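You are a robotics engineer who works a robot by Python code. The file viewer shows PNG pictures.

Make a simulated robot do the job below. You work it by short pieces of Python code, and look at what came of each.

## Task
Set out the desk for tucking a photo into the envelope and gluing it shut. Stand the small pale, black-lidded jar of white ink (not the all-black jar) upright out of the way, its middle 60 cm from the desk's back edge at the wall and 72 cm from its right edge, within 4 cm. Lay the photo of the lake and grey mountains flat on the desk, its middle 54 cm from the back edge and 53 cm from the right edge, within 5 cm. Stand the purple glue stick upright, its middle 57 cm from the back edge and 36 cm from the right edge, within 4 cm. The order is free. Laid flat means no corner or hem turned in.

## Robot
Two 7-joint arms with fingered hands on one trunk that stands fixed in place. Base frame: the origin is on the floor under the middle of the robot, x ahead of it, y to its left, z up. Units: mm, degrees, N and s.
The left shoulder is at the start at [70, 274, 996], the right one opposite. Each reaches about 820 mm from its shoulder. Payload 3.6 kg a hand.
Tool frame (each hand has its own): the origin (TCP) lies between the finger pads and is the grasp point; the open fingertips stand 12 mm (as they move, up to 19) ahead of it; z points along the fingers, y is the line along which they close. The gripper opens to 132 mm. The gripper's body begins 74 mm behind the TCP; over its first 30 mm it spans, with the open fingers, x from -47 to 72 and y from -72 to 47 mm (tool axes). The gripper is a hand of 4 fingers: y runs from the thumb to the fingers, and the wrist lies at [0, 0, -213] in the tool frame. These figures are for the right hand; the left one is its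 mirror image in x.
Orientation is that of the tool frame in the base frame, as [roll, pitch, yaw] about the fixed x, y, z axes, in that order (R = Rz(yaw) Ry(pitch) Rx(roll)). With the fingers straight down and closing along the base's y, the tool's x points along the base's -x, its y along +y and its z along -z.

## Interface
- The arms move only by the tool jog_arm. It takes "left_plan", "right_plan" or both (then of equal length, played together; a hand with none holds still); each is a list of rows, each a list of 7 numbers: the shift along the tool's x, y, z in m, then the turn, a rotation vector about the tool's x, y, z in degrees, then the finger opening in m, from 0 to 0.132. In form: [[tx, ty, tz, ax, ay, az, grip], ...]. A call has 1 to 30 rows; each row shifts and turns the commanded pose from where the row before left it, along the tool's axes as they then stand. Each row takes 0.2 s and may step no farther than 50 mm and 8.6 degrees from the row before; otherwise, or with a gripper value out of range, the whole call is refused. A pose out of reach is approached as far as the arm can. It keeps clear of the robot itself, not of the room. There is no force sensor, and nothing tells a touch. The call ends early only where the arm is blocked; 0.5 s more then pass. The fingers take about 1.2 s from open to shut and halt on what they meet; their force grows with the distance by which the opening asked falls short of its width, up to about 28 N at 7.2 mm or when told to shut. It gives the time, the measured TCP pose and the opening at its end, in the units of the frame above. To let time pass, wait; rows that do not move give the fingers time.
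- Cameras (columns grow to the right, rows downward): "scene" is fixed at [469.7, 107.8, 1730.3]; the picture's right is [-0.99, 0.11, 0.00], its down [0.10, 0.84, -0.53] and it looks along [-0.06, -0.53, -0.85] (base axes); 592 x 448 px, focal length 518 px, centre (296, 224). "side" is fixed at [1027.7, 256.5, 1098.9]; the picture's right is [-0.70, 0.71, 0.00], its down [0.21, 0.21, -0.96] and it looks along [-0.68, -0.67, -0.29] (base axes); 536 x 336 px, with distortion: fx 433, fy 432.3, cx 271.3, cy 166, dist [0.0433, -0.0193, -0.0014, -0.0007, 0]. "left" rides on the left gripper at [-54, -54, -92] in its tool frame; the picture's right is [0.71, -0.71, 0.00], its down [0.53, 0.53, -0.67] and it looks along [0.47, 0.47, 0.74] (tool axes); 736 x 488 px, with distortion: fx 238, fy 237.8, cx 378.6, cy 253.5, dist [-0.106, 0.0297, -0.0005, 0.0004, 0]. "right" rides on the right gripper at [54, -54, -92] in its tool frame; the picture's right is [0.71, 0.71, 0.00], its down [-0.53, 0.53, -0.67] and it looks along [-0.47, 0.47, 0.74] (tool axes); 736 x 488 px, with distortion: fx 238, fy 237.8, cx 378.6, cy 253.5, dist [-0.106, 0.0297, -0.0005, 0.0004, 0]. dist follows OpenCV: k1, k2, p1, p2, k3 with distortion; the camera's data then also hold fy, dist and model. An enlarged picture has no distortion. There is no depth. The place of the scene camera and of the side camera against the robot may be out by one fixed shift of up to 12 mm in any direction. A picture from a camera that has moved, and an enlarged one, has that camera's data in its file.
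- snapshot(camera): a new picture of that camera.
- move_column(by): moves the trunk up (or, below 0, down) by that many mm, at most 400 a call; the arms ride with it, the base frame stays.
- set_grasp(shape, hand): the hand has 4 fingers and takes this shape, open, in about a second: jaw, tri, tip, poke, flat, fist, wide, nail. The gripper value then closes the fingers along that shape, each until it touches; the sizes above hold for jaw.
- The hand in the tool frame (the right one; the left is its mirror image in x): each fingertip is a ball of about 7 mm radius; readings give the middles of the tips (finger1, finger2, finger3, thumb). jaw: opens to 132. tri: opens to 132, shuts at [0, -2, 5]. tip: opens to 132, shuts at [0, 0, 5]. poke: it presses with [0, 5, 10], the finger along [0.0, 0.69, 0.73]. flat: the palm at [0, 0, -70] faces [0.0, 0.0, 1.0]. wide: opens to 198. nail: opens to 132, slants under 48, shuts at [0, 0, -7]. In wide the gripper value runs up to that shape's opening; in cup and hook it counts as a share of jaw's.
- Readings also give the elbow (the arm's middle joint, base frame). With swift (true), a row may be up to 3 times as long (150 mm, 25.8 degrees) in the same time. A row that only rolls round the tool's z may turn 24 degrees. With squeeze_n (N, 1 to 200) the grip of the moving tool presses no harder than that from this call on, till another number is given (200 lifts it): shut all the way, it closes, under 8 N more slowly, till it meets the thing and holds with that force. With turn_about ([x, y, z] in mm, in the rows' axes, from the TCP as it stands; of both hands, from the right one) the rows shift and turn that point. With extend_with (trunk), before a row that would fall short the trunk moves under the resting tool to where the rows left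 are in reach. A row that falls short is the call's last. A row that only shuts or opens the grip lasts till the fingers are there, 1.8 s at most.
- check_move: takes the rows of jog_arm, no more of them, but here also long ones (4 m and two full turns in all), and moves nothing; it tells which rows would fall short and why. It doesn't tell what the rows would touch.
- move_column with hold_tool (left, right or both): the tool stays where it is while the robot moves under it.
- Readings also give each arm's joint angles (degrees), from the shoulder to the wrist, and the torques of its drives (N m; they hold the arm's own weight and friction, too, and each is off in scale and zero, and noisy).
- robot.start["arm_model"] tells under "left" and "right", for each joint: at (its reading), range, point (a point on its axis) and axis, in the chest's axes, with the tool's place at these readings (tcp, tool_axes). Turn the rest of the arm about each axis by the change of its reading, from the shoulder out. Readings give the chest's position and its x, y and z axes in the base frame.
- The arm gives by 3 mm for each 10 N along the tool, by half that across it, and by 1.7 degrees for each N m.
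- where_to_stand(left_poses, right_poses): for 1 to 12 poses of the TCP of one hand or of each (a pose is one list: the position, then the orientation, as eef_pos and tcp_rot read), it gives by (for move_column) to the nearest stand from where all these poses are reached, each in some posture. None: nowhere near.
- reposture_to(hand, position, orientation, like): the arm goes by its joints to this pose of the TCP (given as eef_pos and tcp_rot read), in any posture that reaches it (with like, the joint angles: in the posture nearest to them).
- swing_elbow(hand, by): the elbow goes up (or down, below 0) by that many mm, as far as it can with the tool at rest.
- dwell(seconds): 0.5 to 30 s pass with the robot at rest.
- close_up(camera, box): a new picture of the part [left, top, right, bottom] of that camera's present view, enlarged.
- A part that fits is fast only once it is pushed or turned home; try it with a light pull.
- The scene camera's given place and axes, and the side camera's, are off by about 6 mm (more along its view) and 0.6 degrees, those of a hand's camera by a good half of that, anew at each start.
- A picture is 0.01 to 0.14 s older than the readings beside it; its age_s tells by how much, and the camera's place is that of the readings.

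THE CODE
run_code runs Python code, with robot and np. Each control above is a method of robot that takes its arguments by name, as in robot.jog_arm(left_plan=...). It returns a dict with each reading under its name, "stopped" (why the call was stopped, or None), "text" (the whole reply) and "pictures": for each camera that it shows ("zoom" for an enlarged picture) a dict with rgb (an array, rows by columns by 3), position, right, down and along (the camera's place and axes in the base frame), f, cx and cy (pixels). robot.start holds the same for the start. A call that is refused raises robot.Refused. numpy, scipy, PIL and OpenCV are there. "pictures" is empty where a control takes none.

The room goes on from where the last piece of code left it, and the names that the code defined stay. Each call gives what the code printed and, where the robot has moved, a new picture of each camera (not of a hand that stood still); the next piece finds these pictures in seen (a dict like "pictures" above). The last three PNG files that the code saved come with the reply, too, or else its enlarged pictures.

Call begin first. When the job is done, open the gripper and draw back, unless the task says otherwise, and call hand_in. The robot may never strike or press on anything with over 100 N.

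Request:
begin()

```text
The code runs in /workdir/runs/start0.
time_s: 0.0
left_eef_pos: [418.4, -12.4, 984.3]
left_tcp_rot: [-180.0, -0.1, -180.0]
left_gripper_width: 132.0
left_shape: jaw
left_fingertips: [[-72.8, 0.4, 5.0], [0.1, 73.0, 4.9], [72.8, 0.4, 5.3], [-0.1, -73.1, 5.6]]
left_joint angles: [114.2, 25.9, -57.7, 81.0, -74.3, 109.0, -5.1]
left_joint torques: [9.32, 3.82, 3.42, -0.4, -0.06, -0.06, 0.2]
left_elbow: [363.1, 253.1, 1099.2]
right_eef_pos: [267.9, -400.3, 991.5]
right_tcp_rot: [180.0, -0.1, -179.9]
right_gripper_width: 131.8
right_shape: jaw
right_fingertips: [[71.2, -1.0, 4.8], [0.0, 72.2, 4.6], [-71.6, 0.5, 4.8], [0.3, -72.4, 5.0]]
right_joint angles: [8.9, 104.3, 42.5, 122.8, -51.4, 115.2, 139.8]
right_joint torques: [3.27, 10.41, 3.72, -2.94, 0.01, 0.02, 0.01]
right_elbow: [86.0, -580.1, 1066.7]
trunk travel left (down, up): [-250.0, 426.0]
chest position: [30.3, -1.6, 973.1]
chest axes: [[0.9904, 0.0002, -0.1379], [-0.0002, 1.0, 0.0001], [0.1379, 0.0, 0.9904]]
at 0 s; pictures: scene, right, left, side
```

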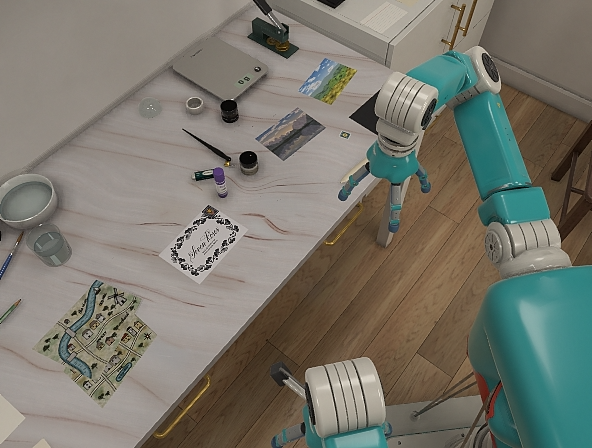

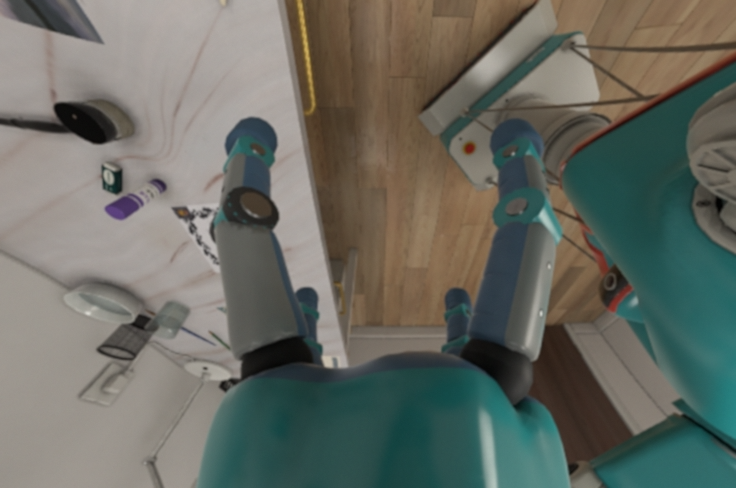

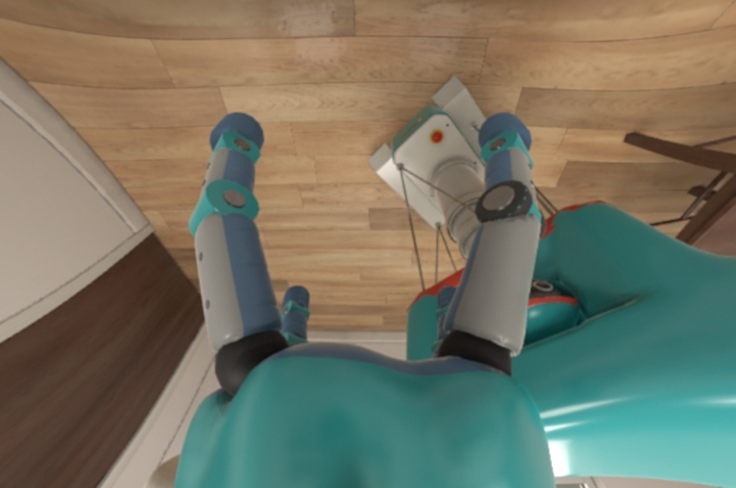

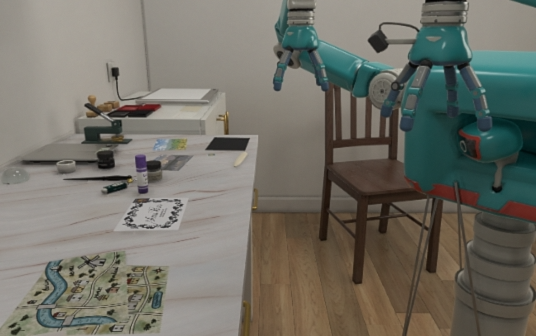

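```python
import json
print(robot.start.keys())
for k,v in robot.start['pictures'].items():
    print(k,{a:b for a,b in v.items() if a!='rgb'})
print(robot.start['arm_model'])
from PIL import Image
def sv(p,name): Image.fromarray(p['rgb'] if isinstance(p,dict) else p).save(name)
z=robot.close_up(camera='scene',box=[160,80,380,246]); sv(z['pictures']['zoom'],'a.png');print({a:b for a,b in z['pictures']['zoom'].items() if a!='rgb'}, z['pictures']['zoom']['rgb'].shape)
z=robot.close_up(camera='scene',box=[220,0,440,166]); sv(z['pictures']['zoom'],'b.png')
z=robot.close_up(camera='side',box=[60,100,280,240]); sv(z['pictures']['zoom'],'c.png')
```

```text
dict_keys(['stopped', 'text', 'time_s', 'left_eef_pos', 'left_tcp_rot', 'left_gripper_width', 'left_shape', 'left_fingertips', 'left_joint angles', 'left_joint torques', 'left_elbow', 'right_eef_pos', 'right_tcp_rot', 'right_gripper_width', 'right_shape', 'right_fingertips', 'right_joint angles', 'right_joint torques', 'right_elbow', 'trunk travel left (down, up)', 'chest position', 'chest axes', 'pictures', 'arm_model'])
scene {'position': array([ 469.7,  107.8, 1730.3]), 'right': array([-0.9936,  0.1134,  0.    ]), 'down': array([ 0.0961,  0.8421, -0.5306]), 'along': array([-0.0602, -0.5272, -0.8476]), 'f': 517.7, 'cx': 296.0, 'cy': 224.0, 'age_s': 0.022}
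right {'position': array([ 212.4, -454.3, 1083.5]), 'right': array([-7.073e-01,  7.069e-01,  1.000e-04]), 'down': array([0.5269, 0.5271, 0.6668]), 'along': array([ 0.4713,  0.4716, -0.7453]), 'f': 238.0, 'cx': 378.6, 'cy': 253.5, 'fy': 237.8, 'dist': array([-0.106 ,  0.0297, -0.0005,  0.0004,  0.    ]), 'model': 'radial', 'age_s': 0.039}
left {'position': array([ 474.2,  -67.8, 1077.4]), 'right': array([-7.071e-01, -7.072e-01, -4.000e-04]), 'down': array([-0.5258,  0.5252,  0.6691]), 'along': array([-0.4729,  0.4733, -0.7432]), 'f': 238.0, 'cx': 378.6, 'cy': 253.5, 'fy': 237.8, 'dist': array([-0.106 ,  0.0297, -0.0005,  0.0004,  0.    ]), 'model': 'radial', 'age_s': 0.031}
side {'position': array([1027.7,  256.5, 1098.9]), 'right': array([-0.6992,  0.7149,  0.    ]), 'down': array([ 0.2104,  0.2058, -0.9557]), 'along': array([-0.6832, -0.6682, -0.2944]), 'f': 433.0, 'cx': 271.3, 'cy': 166.0, 'fy': 432.3, 'dist': array([ 0.0433, -0.0193, -0.0014, -0.0007,  0.    ]), 'model': 'radial', 'age_s': 0.04}
{'left': {'at': [114.17, 25.9, -57.66, 81.04, -74.28, 108.96, -5.12], 'range': [[-66.0, 170.0], [-23.0, 147.0], [-147.0, 147.0], [2.0, 144.0], [-164.0, 164.0], [-115.0, 115.0], [-172.0, 172.0]], 'point': [[19.0, 214.6, 1.4], [37.3, 274.3, 28.5], [121.7, 276.6, 68.9], [315.6, 254.2, 171.2], [345.6, 172.4, 213.1], [353.3, -12.0, 278.4], [360.9, -12.0, 224.0]], 'axis': [[0.0002, -0.9554, -0.2955], [-0.4102, -0.2696, 0.8713], [-0.9015, -0.025, -0.4321], [0.4205, -0.2873, -0.8606], [-0.0391, 0.9419, -0.3335], [0.9865, 0.0896, 0.1373], [-0.1379, 0.0, 0.9905]], 'slides': [False, False, False, False, False, False, False], 'tcp': [382.6, -12.0, 67.6], 'tool_axes': [[-0.9905, -0.0003, -0.1379], [-0.0003, 1.0, -0.0001], [0.1379, 0.0, -0.9905]]}, 'right': {'at': [8.91, 104.33, 42.52, 122.77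, -51.38, 115.19, 139.78], 'range': [[-66.0, 170.0], [-23.0, 147.0], [-147.0, 147.0], [2.0, 144.0], [-164.0, 164.0], [-115.0, 115.0], [-172.0, 172.0]], 'point': [[19.0, -214.5, 1.4], [22.1, -282.5, 1.7], [22.8, -373.2, 24.9], [42.6, -578.9, 101.2], [100.5, -535.8, 165.4], [202.3, -400.4, 263.7], [209.9, -400.4, 209.2]], 'axis': [[-0.0003, -0.9553, 0.2956], [-0.9878, -0.0458, -0.1488], [0.0075, -0.9687, 0.2482], [-0.7822, 0.1489, 0.6049], [0.5197, 0.6914, 0.5018], [-0.7567, 0.6453, -0.1054], [0.1377, -0.0003, -0.9905]], 'slides': [False, False, False, False, False, False, False], 'tcp': [231.6, -400.5, 52.8], 'tool_axes': [[-0.9905, -0.0007, -0.1377], [-0.0006, 1.0, -0.0004], [0.1377, -0.0003, -0.9905]]}}
{'position': array([ 469.7,  107.8, 1730.3]), 'right': array([-0.9936,  0.1134,  0.    ]), 'down': array([ 0.0961,  0.8421, -0.5306]), 'along': array([-0.0602, -0.5272, -0.8476]), 'f': 1393.1, 'cx': 366.0, 'cy': 388.1, 'age_s': 0.022} (448, 592, 3)
at 0 s; pictures: a.png, b.png, c.png
```

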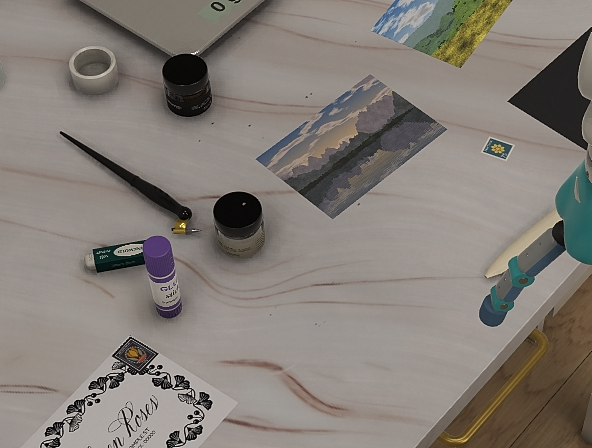

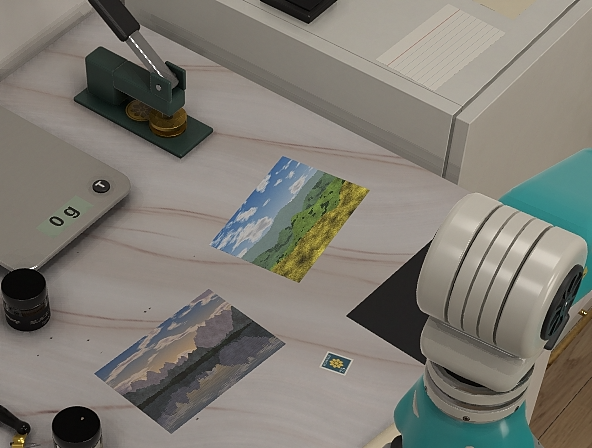

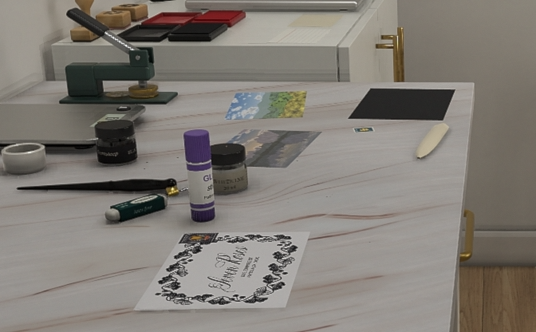

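```python
import cv2
from scipy.spatial.transform import Rotation as Rot
def ray(c,u,v):
    fy=c.get('fy',c['f'])
    if c.get('dist') is not None:
        K=np.array([[c['f'],0,c['cx']],[0,fy,c['cy']],[0,0,1.]])
        p=cv2.undistortPointsIter(np.array([[[u,v]]],float),K,np.array(c['dist'],float),None,None,(3,100,1e-9))[0,0]
    else: p=np.array([(u-c['cx'])/c['f'],(v-c['cy'])/fy])
    d=np.array(c['right'])*p[0]+np.array(c['down'])*p[1]+np.array(c['along'])
    return np.array(c['position'],float),d/np.linalg.norm(d)
def onz(c,u,v,z):
    o,d=ray(c,u,v); return o+d*(z-o[2])/d[2]
def tri(*obs):
    A=np.zeros((3,3));b=np.zeros(3);rs=[ray(*o) for o in obs]
    for o,d in rs:
        M=np.eye(3)-np.outer(d,d);A+=M;b+=M@o
    p=np.linalg.solve(A,b)
    return p,[round(float(np.linalg.norm(np.cross(p-o,d))),1) for o,d in rs]
def proj(c,P):
    P=np.atleast_2d(np.array(P,float))-np.array(c['position'])
    X=np.stack([P@c['right'],P@c['down'],P@c['along']],1)
    K=np.array([[c['f'],0,c['cx']],[0,c.get('fy',c['f']),c['cy']],[0,0,1.]])
    dist=np.array(c['dist'],float) if c.get('dist') is not None else np.zeros(5)
    return cv2.projectPoints(X,np.zeros(3),np.zeros(3),K,dist)[0][:,0]
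def zoom(cam,box,name):
    p=robot.close_up(camera=cam,box=box)['pictures']['zoom']; sv(p,name); return p
np.set_printoptions(precision=1,suppress=True)
S0=robot.start['pictures']
A=zoom('scene',[160,80,380,246],'a.png')
B=zoom('scene',[220,0,440,166],'b.png')
C=zoom('side',[60,100,280,240],'c.png')
for nm,a,c in [('photoL',(A,256,158),(C,218,166)),('photoFront',(A,333,219),(C,289,168)),('photoR',(A,447,128),(C,321,131)),('stamp',(A,498,149),(C,362,130)),('envcorner',(A,131,335),(C,183,233)),('env2',(A,237,402),(C,309,232)),('gluetop',(A,157,245),(C,196,133)),('jartop',(A,237,208),(C,228,149)),('ph2',(B,369,189),(C,306,92)),('ph2b',(B,300,283),(C,303,118)),('black',(B,346,316),(C,350,118)),('bone',(A,486,277),(C,418,158))]:
    print(nm,*tri(a,c))
D=zoom('scene',[0,0,296,224],'d.png')
E=zoom('scene',[0,224,296,448],'e.png')
F=zoom('side',[0,80,200,206],'f.png')
```

```text
photoL [ 467.7 -756.6  749.1] [7.5, 7.5]
photoFront [ 409.5 -688.5  744.8] [1.0, 1.0]
photoR [ 292.2 -787.5  744.5] [2.6, 2.6]
stamp [ 248.5 -758.6  742.4] [3.3, 3.3]
envcorner [ 595.8 -583.4  746.2] [3.6, 3.6]
env2 [ 509.3 -506.4  744.5] [2.6, 2.6]
gluetop [ 560.9 -608.8  831.8] [2.3, 2.3]
jartop [ 493.2 -673.9  788.6] [0.2, 0.2]
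ph2 [ 175.3 -988.3  741.9] [1.6, 1.6]
ph2b [ 266.3 -864.7  742.3] [2.2, 2.2]
black [ 229.  -812.4  745.5] [1.1, 1.1]
bone [ 283.4 -610.   745.1] [2.7, 2.7]
at 0 s; pictures: d.png, e.png, f.png
```

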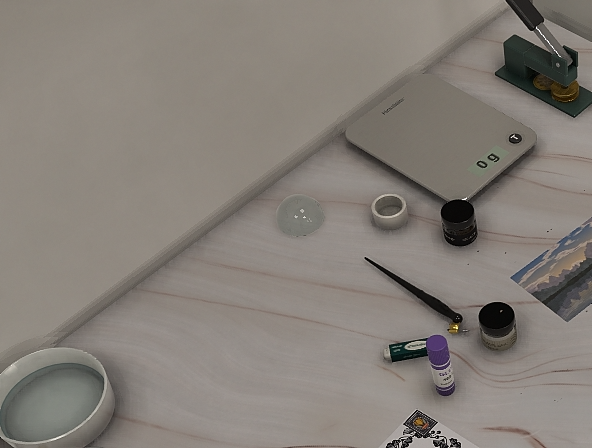

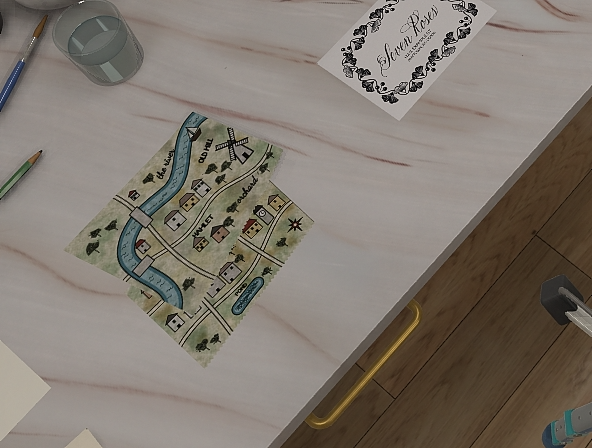

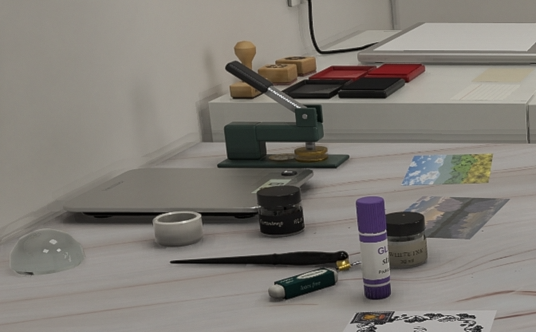

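```python
Z=744
print('front edge')
for a in [(E,270,445),(E,590,81),(A,414,446),(A,580,265),(C,474,83),(C,453,300)]:
    print(onz(*a,Z))
print('right edge')
for a in [(B,150,28),(B,300,108),(B,460,189),(C,474,83),(C,300,82),(F,200,142),(F,500,143)]:
    print(onz(*a,Z))
print('back edge')
for a in [(D,60,342),(D,200,238),(D,330,143),(D,480,30),(F,200,142),(F,120,171),(F,5,240)]:
    print(onz(*a,Z))
G=zoom('scene',[200,0,300,75],'g.png')
H=zoom('scene',[0,100,120,190],'h.png')
I=zoom('side',[40,110,140,173],'i.png')
```

```text
front edge
[735.7 -76.1 744. ]
[ 413.4 -404.2  744. ]
[ 367.1 -446.   744. ]
[ 197.1 -611.8  744. ]
[ -34.2 -849.3  744. ]
[ 515.7 -303.4  744. ]
right edge
[  374.  -1271.4   744. ]
[  226.6 -1117.    744. ]
[  82.4 -973.6  744. ]
[ -34.2 -849.3  744. ]
[  147.9 -1045.2   744. ]
[  419.2 -1336.2   744. ]
[  131.9 -1033.7   744. ]
back edge
[1017.4 -727.3  744. ]
[ 864.9 -879.8  744. ]
[  702.1 -1039.2   744. ]
[  482.9 -1261.6   744. ]
[  419.2 -1336.2   744. ]
[  556.3 -1244.7   744. ]
[  741.6 -1030.5   744. ]
at 0 s; pictures: g.png, h.png, i.png
```

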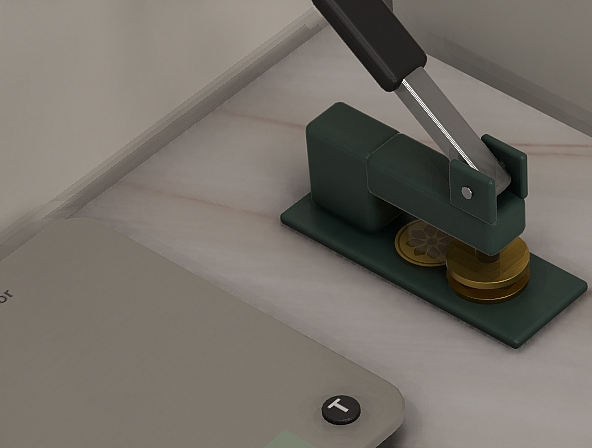

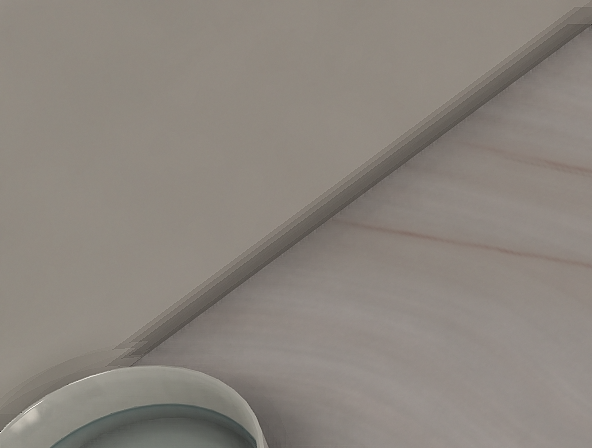

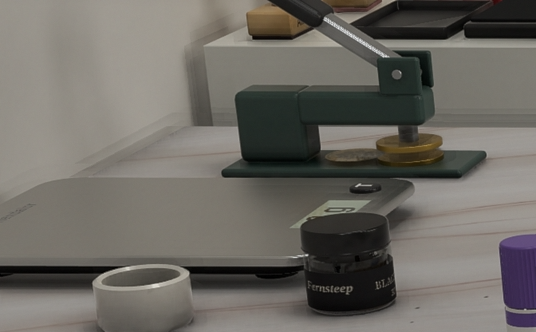

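```python
for a in [(H,132,364),(H,590,28),(H,360,195),(G,70,216),(G,335,24),(I,188,127)]:
    print('back',onz(*a,Z))
for a in [(G,420,50),(G,590,135),(I,188,127),(I,530,127)]:
    print('right',onz(*a,Z))
th=np.radians(44.9)
ea=np.array([np.cos(th),np.sin(th)]); eb=np.array([-np.sin(th),np.cos(th)])
for a in [(H,132,364),(H,590,28),(H,360,195),(G,70,216),(G,335,24),(I,188,127),(G,420,50),(G,590,135),(I,530,127),(B,300,108),(B,460,189),(C,474,83),(E,270,445),(E,590,81),(A,414,446),(A,580,265),(C,453,300)]:
    p=onz(*a,Z)[:2]; print(a[1:],round(p@ea,1),round(p@eb,1))
R0=-626;D0=-1232
def W(r,d): return (r+R0)*ea+(d+D0)*eb
def RD(p): p=np.array(p)[...,:2]; return np.stack([p@ea-R0,p@eb-D0],-1)
print(W(720,600),W(530,540),W(360,570))
poses=[[493,-674,775,180,0,180],[561,-609,800,180,0,180],[380,-772,755,180,0,180],[*W(720,600),775,180,0,180],[*W(530,540),755,180,0,180],[*W(360,570),800,180,0,180],[493,-674,920,180,0,180],[*W(360,570),920,180,0,180]]
print(robot.where_to_stand(right_poses=[[float(x) for x in p] for p in poses])['text'])
```

```text
back [1023.9 -720.8  744. ]
back [ 818.  -923.4  744. ]
back [ 926.3 -818.2  744. ]
back [  569.8 -1172.3   744. ]
back [  429.4 -1308.8   744. ]
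back [  420.5 -1331.7   744. ]
right [  387.6 -1282.4   744. ]
right [  308.9 -1204.9   744. ]
right [  420.5 -1331.7   744. ]
right [  255.3 -1162.8   744. ]
(132, 364) 216.5 -1233.3
(590, 28) -72.4 -1231.4
(360, 195) 78.6 -1233.4
(70, 216) -423.9 -1232.6
(335, 24) -619.6 -1230.2
(188, 127) -642.2 -1240.2
(420, 50) -630.6 -1182.0
(590, 135) -631.7 -1071.5
(530, 127) -640.0 -1003.9
(300, 108) -627.9 -951.2
(460, 189) -628.9 -747.8
(474, 83) -623.7 -577.4
(270, 445) 467.4 -573.2
(590, 81) 7.5 -578.1
(414, 446) -54.8 -575.1
(580, 265) -292.2 -572.5
(453, 300) 151.1 -579.0
[ 512.7 -381.3] [ 420.5 -557.9] [ 278.9 -656.7]
by: None
at 0 s; pictures: scene, side
```

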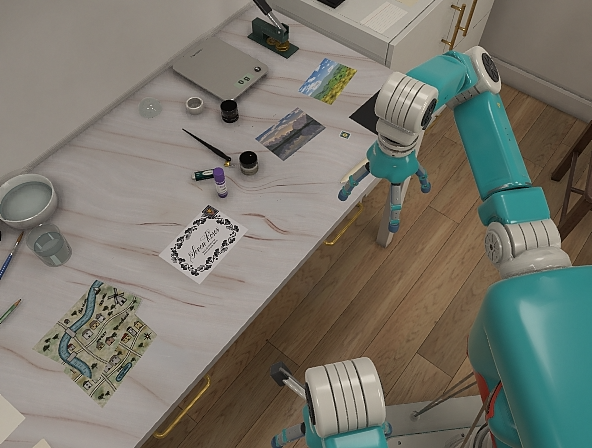

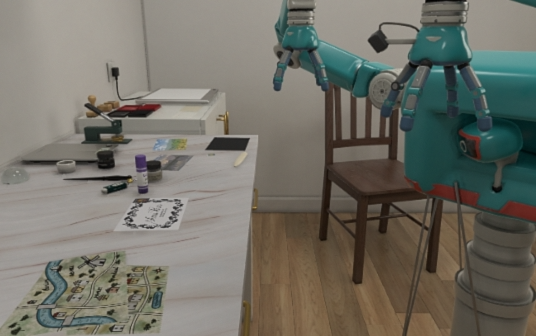

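```python
R0=-628;D0=-1232
def Rm(rpy): return Rot.from_euler('xyz',rpy,degrees=True)
def ori(yaw=180,tilt=0,az=0):
    # fingers down with given yaw, then leaned so that the fingers point outward toward azimuth az
    ax=np.array([np.sin(np.radians(az)),-np.cos(np.radians(az)),0])
    return Rot.from_rotvec(ax*np.radians(tilt))*Rm([180,0,yaw])
def pose(p,R): return [float(x) for x in p]+[float(x) for x in R.as_euler('xyz',degrees=True)]
print(ori(180,20,-45).as_matrix()[:,2]*100)
for nm,p in dict(jar=[493,-674,775],glue=[561,-609,805],photo=[380,-772,755],jarT=[*W(720,600),775],phT=[*W(530,540),755],glT=[*W(360,570),805],jarUp=[493,-674,900],glueUp=[561,-609,900]).items():
    out=[]
    for t in [0,10,20,30]:
        az=np.degrees(np.arctan2(p[1]+274,p[0]-70))
        r=robot.where_to_stand(right_poses=[pose(p,ori(180,t,az))])
        out.append(r.get('by'))
    print(nm,out)
print(r.keys())
```

```text
[ 24.2 -24.2 -94. ]
jar [None, 0.0, -100.0, 0.0]
glue [None, 0.0, 0.0, 0.0]
photo [None, 0.0, -100.0, 0.0]
jarT [0.0, 0.0, 0.0, 0.0]
phT [0.0, 0.0, 0.0, 0.0]
glT [0.0, 0.0, 0.0, 0.0]
jarUp [None, 0.0, 0.0, 0.0]
glueUp [None, None, 0.0, 0.0]
dict_keys(['stopped', 'text', 'by', 'pictures'])
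at 0 s; pictures: scene, side
```

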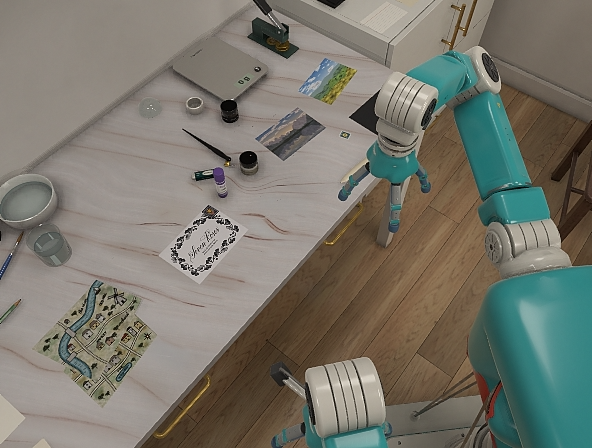

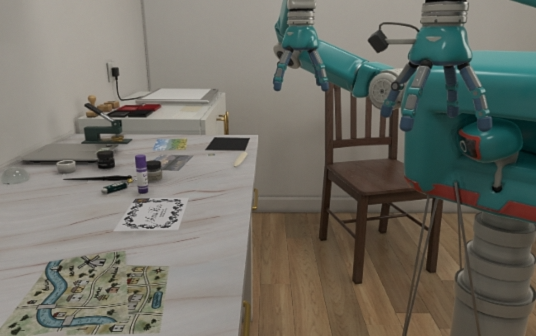

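```python
state={'r':robot.start}
def cur():
    r=state['r']; return np.array(r['right_eef_pos'],float),Rm(r['right_tcp_rot'])
def rows_for(p0,R0_,wps,grip,step=30,astep=6):
    rows=[];p=np.array(p0,float);R=R0_
    for (p1,R1) in wps:
        p1=np.array(p1,float)
        rv=(R.inv()*R1).as_rotvec()
        n=max(1,int(np.ceil(max(np.linalg.norm(p1-p)/step,np.degrees(np.linalg.norm(rv))/astep))))
        dp=(p1-p)/n
        for i in range(n):
            t=R.inv().apply(dp)/1000
            rows.append([*map(float,t),*map(float,np.degrees(rv/n)),float(grip)/1000])
            R=R*Rot.from_rotvec(rv/n)
        p=p1
    return rows
def show(r):
    print('t',r['time_s'],'stop',r['stopped'],'pos',r['right_eef_pos'],'rot',r['right_tcp_rot'],'w',r['right_gripper_width'])
    print('  q',r['right_joint angles'],'tq',r['right_joint torques'],'elbow',r['right_elbow'],'chest',r['chest position'])
    print('  tips',r['right_fingertips'])
def jog(rows,**k):
    for i in range(0,len(rows),30):
        r=robot.jog_arm(right_plan=rows[i:i+30],**k); state['r']=r
        if r['stopped']: break
    show(r); return r
def go(wps,grip,step=30,astep=6,**k):
    p,R=cur(); return jog(rows_for(p,R,wps,grip,step,astep),**k)
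def chk(wps,grip=100):
    p,R=cur(); r=robot.check_move(right_plan=rows_for(p,R,wps,grip,4000,360)); print(r['text']); return r
def tipsW(r=None):
    r=r or state['r']; return Rm(r['right_tcp_rot']).apply(np.array(r['right_fingertips']))+np.array(r['right_eef_pos'])
Rv=ori(180,12,-45)
chk([([400,-620,920],Rv)])
```

```text
every row is in reach
right fingertips at the last pose, as now bent (base frame): [[328.0, -622.0, 906.0], [400.0, -550.0, 906.0], [470.0, -620.0, 927.0], [398.0, -693.0, 927.0]]
at 0 s; pictures: scene, side
```

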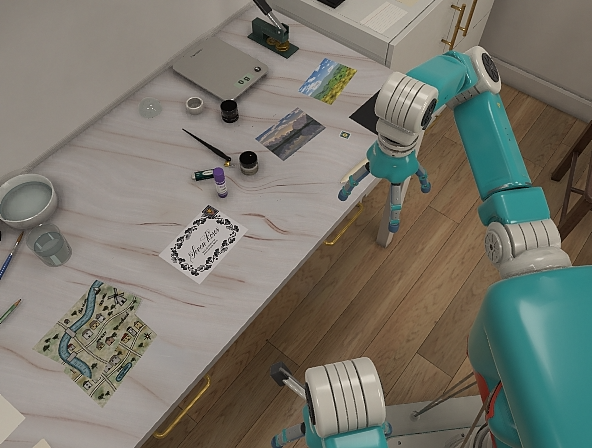

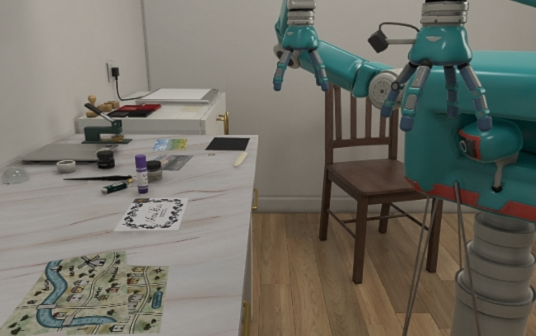

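```python
r=go([([400,-620,920],Rv)],132)
```

```text
t 2.9 stop None pos [398.6, -617.7, 921.6] rot [-171.4, 8.4, -179.6] w 131.8
  q [-11.0, 106.7, 30.5, 88.6, -82.5, 93.3, 93.3] tq [4.71, 12.64, 5.11, -1.36, -0.05, -0.01, 0.05] elbow [88.4, -578.3, 1067.9] chest [28.8, 0.5, 973.0]
  tips [[71.2, -1.0, 4.8], [0.0, 72.2, 4.6], [-71.6, 0.5, 4.8], [0.3, -72.4, 5.0]]
at 3 s; pictures: scene, right, side
```

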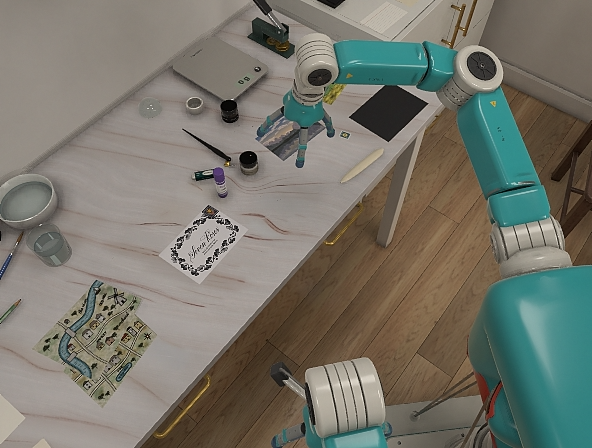

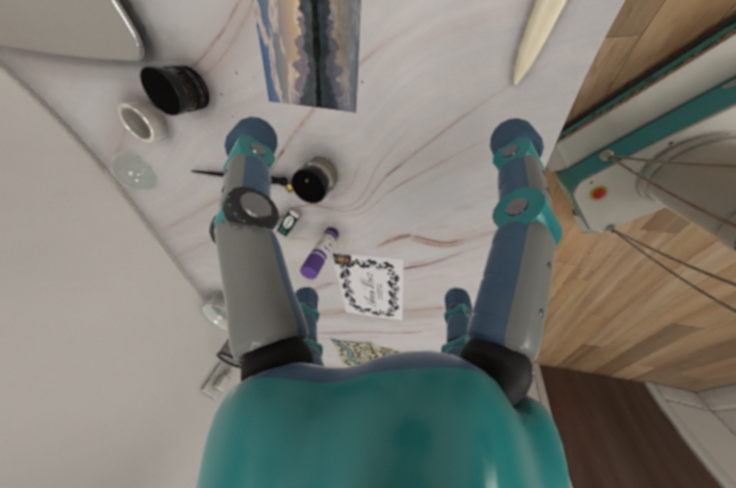

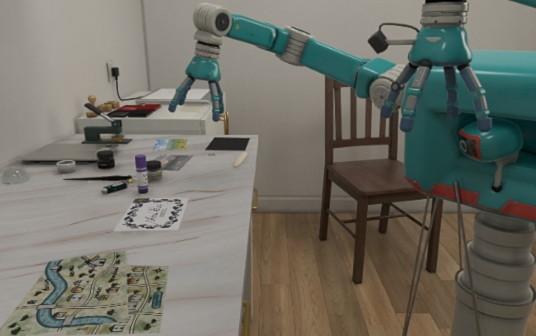

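```python
V1=dict(seen)
J1=zoom('right',[240,130,440,290],'a.png')
K1=zoom('scene',[180,130,280,205],'b.png')
L1=zoom('scene',[320,60,460,200],'c.png')
```

```text
at 3 s; pictures: a.png, b.png, c.png
```

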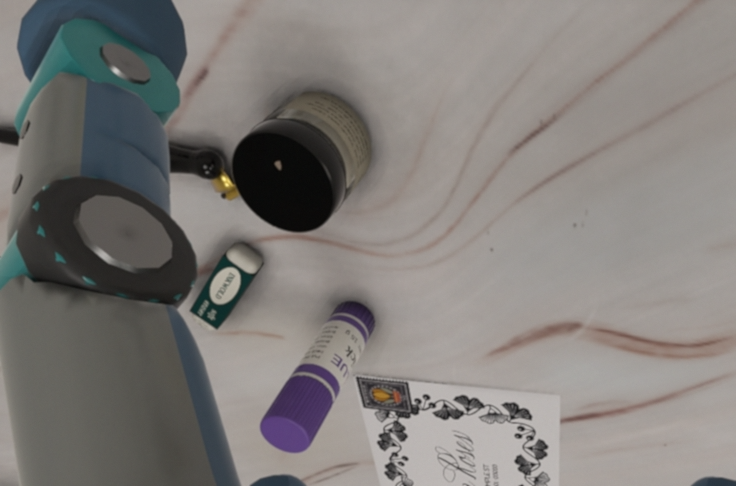

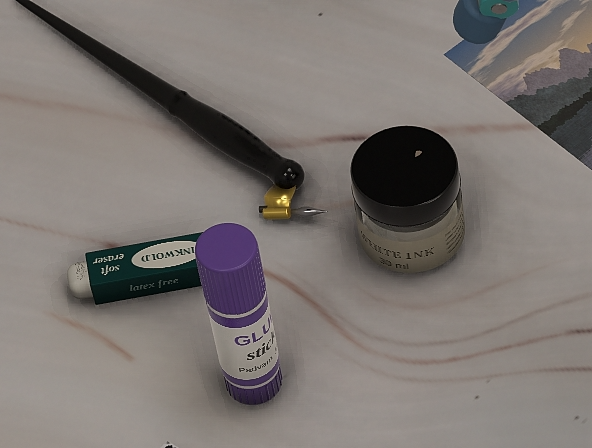

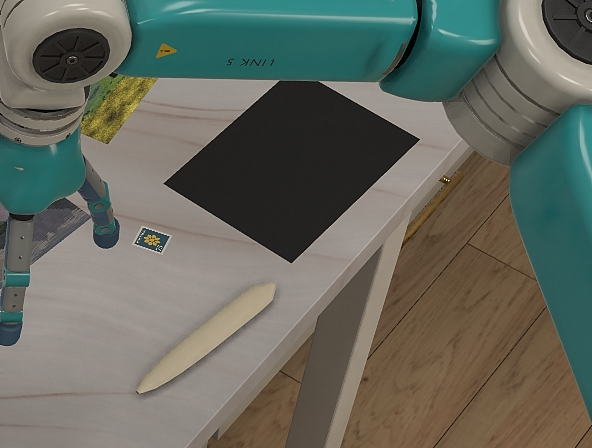

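```python
Hc=V1['right']
print('jar top',tri((J1,283,180),(K1,404,166)),tri((J1,283,180),(C,228,149)),tri((J1,283,180),(K1,404,166),(C,228,149)))
print('glue top',tri((J1,284,434),(K1,226,247)),tri((J1,284,434),(C,196,133)))
print('env corner',tri((J1,356,375),(A,131,335)),tri((J1,560,394),(A,237,402)))
print('photo',tri((Hc,269,101),(A,256,158)),tri((Hc,356,112),(A,333,219)))
print('bone',tri((Hc,515,85),(L1,137,393)))
for nm,a in dict(phL=(Hc,269,101),phF=(Hc,356,112),bone=(Hc,515,85),e1=(J1,356,375),e2=(J1,560,394),front1=(Hc,622,0),front2=(Hc,562,130)).items():
    p=onz(*a,Z);print(nm,p,RD(p))
for nm,a in dict(phL=(A,256,158),phF=(A,333,219),phR=(A,447,128),phB=(A,371,74),bone=(L1,137,393),bone2=(L1,275,284),e1=(A,131,335),e2=(A,237,402),nib=(K1,328,212),pen=(K1,289,175),stamp=(L1,152,240),er1=(K1,70,285),blk1=(L1,291,263),blk2=(L1,164,184)).items():
    p=onz(*a,Z);print(nm,p,RD(p))
print('jar dia',np.linalg.norm(onz(K1,350,166,788)-onz(K1,458,166,788)),'glue dia',np.linalg.norm(onz(K1,196,247,832)-onz(K1,256,247,832)))
print('eraser end',onz(J1,246,255,754))
```

```text
jar top (array([ 493.5, -663.4,  800.7]), [1.5, 1.5]) (array([ 500.1, -664. ,  792.8]), [1.0, 1.0]) (array([ 496.5, -665.6,  794. ]), [3.1, 4.1, 3.0])
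glue top (array([ 559.6, -599.7,  840.7]), [1.4, 1.4]) (array([ 568.2, -598.9,  836. ]), [0.3, 0.3])
env corner (array([ 592.9, -574.3,  756.9]), [1.7, 1.7]) (array([ 509.9, -499.6,  755. ]), [3.3, 3.3])
photo (array([ 473.2, -749.6,  766.3]), [0.8, 0.8]) (array([ 413.1, -676.2,  762.4]), [3.9, 3.9])
bone (array([ 291.7, -597.6,  758. ]), [6.5, 6.5])
phL [ 486.9 -758.8  744. ] [437.3 350.8]
phF [ 423.2 -679.7  744. ] [448.  451.8]
bone [ 296.5 -595.   744. ] [418.  601.3]
e1 [ 608.3 -570.8  744. ] [656.  398.3]
e2 [ 521.2 -493.8  744. ] [648.6 514.3]
front1 [ 224.8 -592.4  744. ] [369.1 653.7]
front2 [ 281.5 -532.3  744. ] [451.6 656.2]
phL [ 472.8 -768.6  744. ] [420.4 353.9]
phF [ 408.8 -688.2  744. ] [431.8 455.9]
phR [ 290.6 -785.3  744. ] [279.5 470.6]
phB [ 353.9 -863.2  744. ] [269.4 370.7]
bone [ 282.5 -608.   744. ] [398.9 602. ]
bone2 [ 159.9 -699.2  744. ] [247.7 623.8]
e1 [ 593.4 -581.7  744. ] [637.7 401.1]
e2 [ 507.6 -504.3  744. ] [631.6 516.5]
nib [ 526.3 -688.2  744. ] [515. 373.]
pen [ 541.3 -709.4  744. ] [510.7 347.4]
stamp [ 247.  -754.4  744. ] [270.5 523.2]
er1 [ 631.3 -662.7  744. ] [607.4 316.9]
blk1 [ 143.2 -718.7  744. ] [222.1 621.8]
blk2 [ 227.7 -812.3  744. ] [215.9 495.9]
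jar dia 42.59110226446084 glue dia 22.158315739796965
eraser end [ 581.4 -656.7  754. ]
at 3 s; pictures: none, as the robot has not moved
```

```python
views=[]
def rec(r):
    pics=r['pictures']
    views.append(dict(p=np.array(r['right_eef_pos']),R=Rm(r['right_tcp_rot']),tips=tipsW(r),pics=pics))
rec(state['r'])
print(state['r']['pictures'].keys())
for p,R in [([330,-690,890],ori(180,12,-45)),([450,-560,900],ori(215,12,-45)),([420,-600,890],ori(135,12,-45)),([430,-560,890],ori(100,12,-45))]:
    c=chk([(p,R)])
```

```text
dict_keys([])
every row is in reach
right fingertips at the last pose, as now bent (base frame): [[260.0, -694.0, 874.0], [331.0, -622.0, 874.0], [402.0, -692.0, 895.0], [330.0, -765.0, 895.0]]
every row is in reach
right fingertips at the last pose, as now bent (base frame): [[392.0, -605.0, 892.0], [410.0, -505.0, 880.0], [509.0, -521.0, 898.0], [491.0, -621.0, 910.0]]
every row is in reach
right fingertips at the last pose, as now bent (base frame): [[371.0, -553.0, 870.0], [471.0, -552.0, 885.0], [470.0, -653.0, 900.0], [369.0, -655.0, 885.0]]
every row is in reach
right fingertips at the last pose, as now bent (base frame): [[418.0, -493.0, 873.0], [500.0, -550.0, 894.0], [442.0, -633.0, 897.0], [359.0, -577.0, 876.0]]
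at 3 s; pictures: scene, side
```

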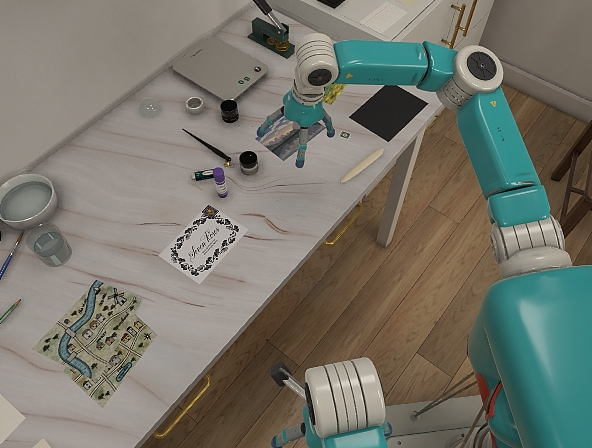

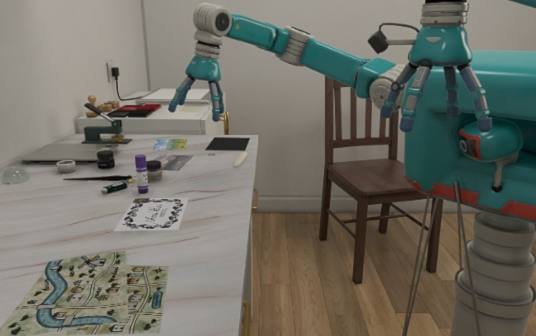

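```python
views=[]
def snap(cam):
    r=robot.snapshot(camera=cam); return r['pictures'][cam]
def cu(cam,box): return robot.close_up(camera=cam,box=[int(b) for b in box])['pictures']['zoom']
def rec():
    r=state['r']
    v=dict(p=np.array(r['right_eef_pos']),R=Rm(r['right_tcp_rot']),tips=tipsW(r),hand=snap('right'))
    v['z']=[cu('right',b) for b in ([60,0,400,225],[340,0,680,225],[210,130,550,355])]
    c=proj(S0['scene'],v['p'])[0]; v['scene']=cu('scene',[c[0]-66,c[1]-60,c[0]+66,c[1]+40])
    c=proj(S0['side'],v['p'])[0]; v['side']=cu('side',[c[0]-64,c[1]-50,c[0]+64,c[1]+30])
    views.append(v); return v
rec()
for p,R in [([330,-690,890],ori(180,12,-45)),([450,-560,900],ori(215,12,-45)),([420,-600,890],ori(135,12,-45)),([430,-560,890],ori(100,12,-45))]:
    r=go([(p,R)],132)
    r=robot.dwell(seconds=0.5); state['r']=r
    rec()
m=np.vstack([np.hstack([views[1]['hand']['rgb'],views[2]['hand']['rgb']]),np.hstack([views[3]['hand']['rgb'],views[4]['hand']['rgb']])]); sv(m,'a.png')
```

```text
t 4.2 stop None pos [329.8, -690.9, 890.7] rot [-171.5, 8.5, -179.1] w 131.8
  q [-19.1, 89.3, 48.3, 87.6, -97.2, 102.5, 79.7] tq [2.62, 14.01, 5.26, -0.37, -0.16, 0.01, 0.0] elbow [37.8, -595.6, 989.7] chest [30.4, -0.2, 974.5]
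  tips [[71.2, -1.0, 4.8], [0.0, 72.2, 4.6], [-71.6, 0.5, 4.8], [0.3, -72.4, 5.0]]
t 6.8 stop None pos [452.0, -560.1, 902.2] rot [-168.0, 2.1, -144.7] w 131.8
  q [-25.7, 124.1, 29.3, 88.0, -68.6, 75.8, 63.8] tq [6.75, 8.01, 4.42, -3.19, -0.17, -0.01, -0.07] elbow [128.3, -540.1, 1131.9] chest [28.7, -1.0, 972.7]
  tips [[71.2, -1.0, 4.8], [0.0, 72.2, 4.6], [-71.6, 0.5, 4.8], [0.3, -72.4, 5.0]]
t 10.5 stop None pos [418.7, -602.6, 886.4] rot [179.8, 11.8, 134.7] w 131.8
  q [-13.4, 113.2, 21.2, 90.3, -76.5, 81.0, 140.7] tq [5.04, 11.88, 4.75, -2.19, -0.14, -0.16, -0.05] elbow [95.7, -570.0, 1087.6] chest [28.6, -1.1, 972.7]
  tips [[71.2, -1.0, 4.8], [0.0, 72.2, 4.6], [-71.6, 0.5, 4.8], [0.3, -72.4, 5.0]]
t 12.8 stop None pos [429.9, -559.7, 891.1] rot [173.3, 9.6, 99.5] w 131.8
  q [-6.5, 136.1, -4.2, 95.3, -53.1, 60.8, 172.5] tq [6.49, 9.9, 4.01, -3.81, -0.14, -0.03, 0.05] elbow [122.4, -503.8, 1182.7] chest [28.6, -1.2, 973.0]
  tips [[71.2, -1.0, 4.8], [0.0, 72.2, 4.6], [-71.6, 0.5, 4.8], [0.3, -72.4, 5.0]]
at 13 s; pictures: scene, right, side, a.png
```

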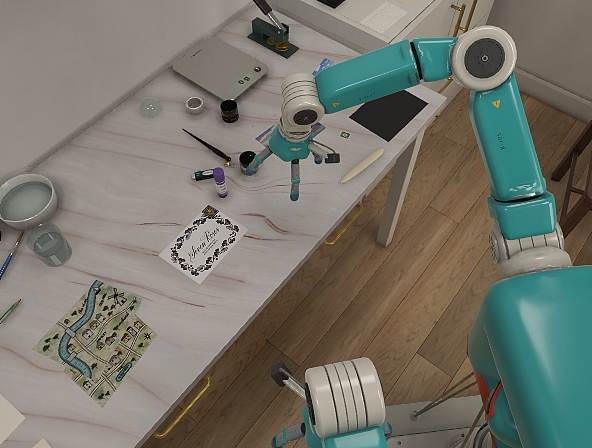

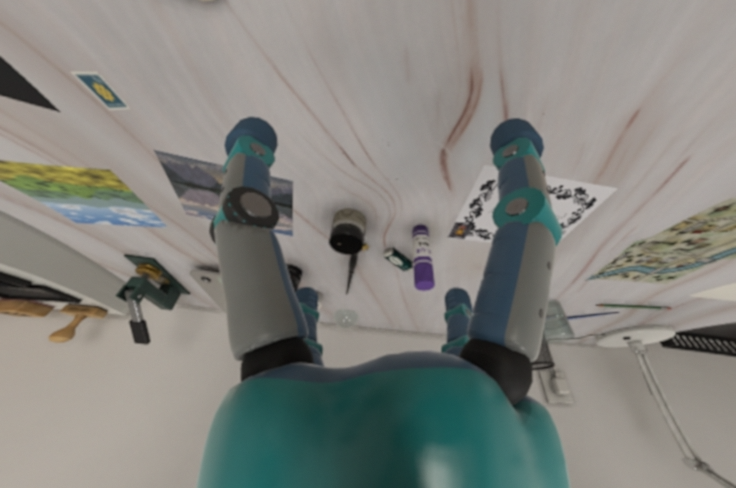

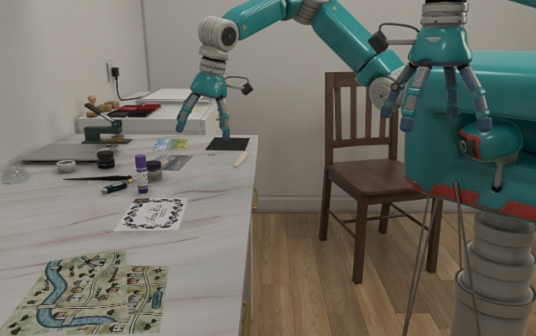

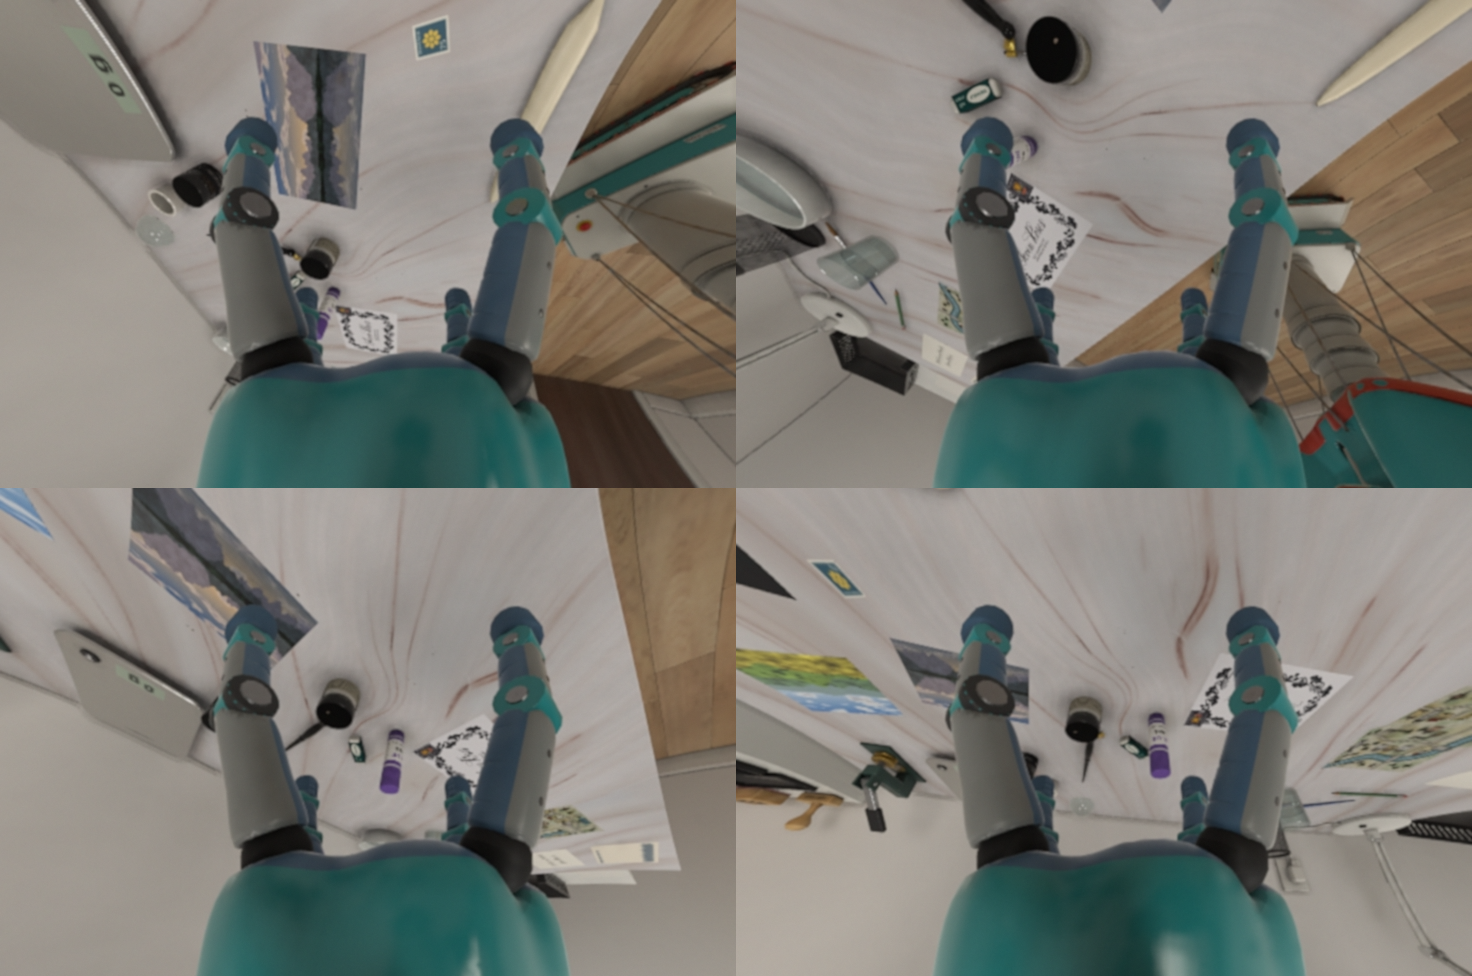

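```python
def grid(r0,r1,d0,d1,s,z):
    rr=np.arange(r1,r0,-1/s);dd=np.arange(d0,d1,1/s)
    Rr,Dd=np.meshgrid(rr,dd)
    P=(Rr[...,None]+R0)*ea+(Dd[...,None]+D0)*eb
    return np.concatenate([P,np.full(Rr.shape+(1,),z)],-1)
def projf(c,P):
    Q=P-np.array(c['position']); X=Q@c['right'];Y=Q@c['down'];Zz=Q@c['along']
    Zs=np.where(Zz>1,Zz,np.nan); x=X/Zs;y=Y/Zs
    if c.get('dist') is not None:
        k1,k2,p1,p2,k3=c['dist'];r2=x*x+y*y;f=1+k1*r2+k2*r2**2+k3*r2**3
        x,y=x*f+2*p1*x*y+p2*(r2+2*x*x),y*f+p1*(r2+2*y*y)+2*p2*x*y
    return np.stack([c['cx']+c['f']*x,c['cy']+c.get('fy',c['f'])*y],-1)
def rect(c,Pg):
    uv=np.nan_to_num(projf(c,Pg),nan=-100).astype(np.float32)
    uv=np.clip(uv,-1000,5000)
    return cv2.remap(c['rgb'],uv[...,0],uv[...,1],cv2.INTER_LINEAR)
Pg=grid(200,850,200,700,1,Z)
ims=[]
for v in views:
    im=rect(v['hand'],Pg)
    for zz in v['z']:
        i2=rect(zz,Pg); m=cv2.erode((i2.sum(2)>0).astype(np.uint8),np.ones((3,3)))>0; im[m]=i2[m]
    ims.append(im)
im=rect(S0['scene'],Pg)
for zz in [B,E,D,A]:
    i2=rect(zz,Pg); m=cv2.erode((i2.sum(2)>0).astype(np.uint8),np.ones((3,3)))>0; im[m]=i2[m]
ims.append(im)
sv(np.vstack([np.hstack(ims[:3]),np.hstack(ims[3:])]),'a.png')
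```

```text
at 13 s; pictures: a.png
```

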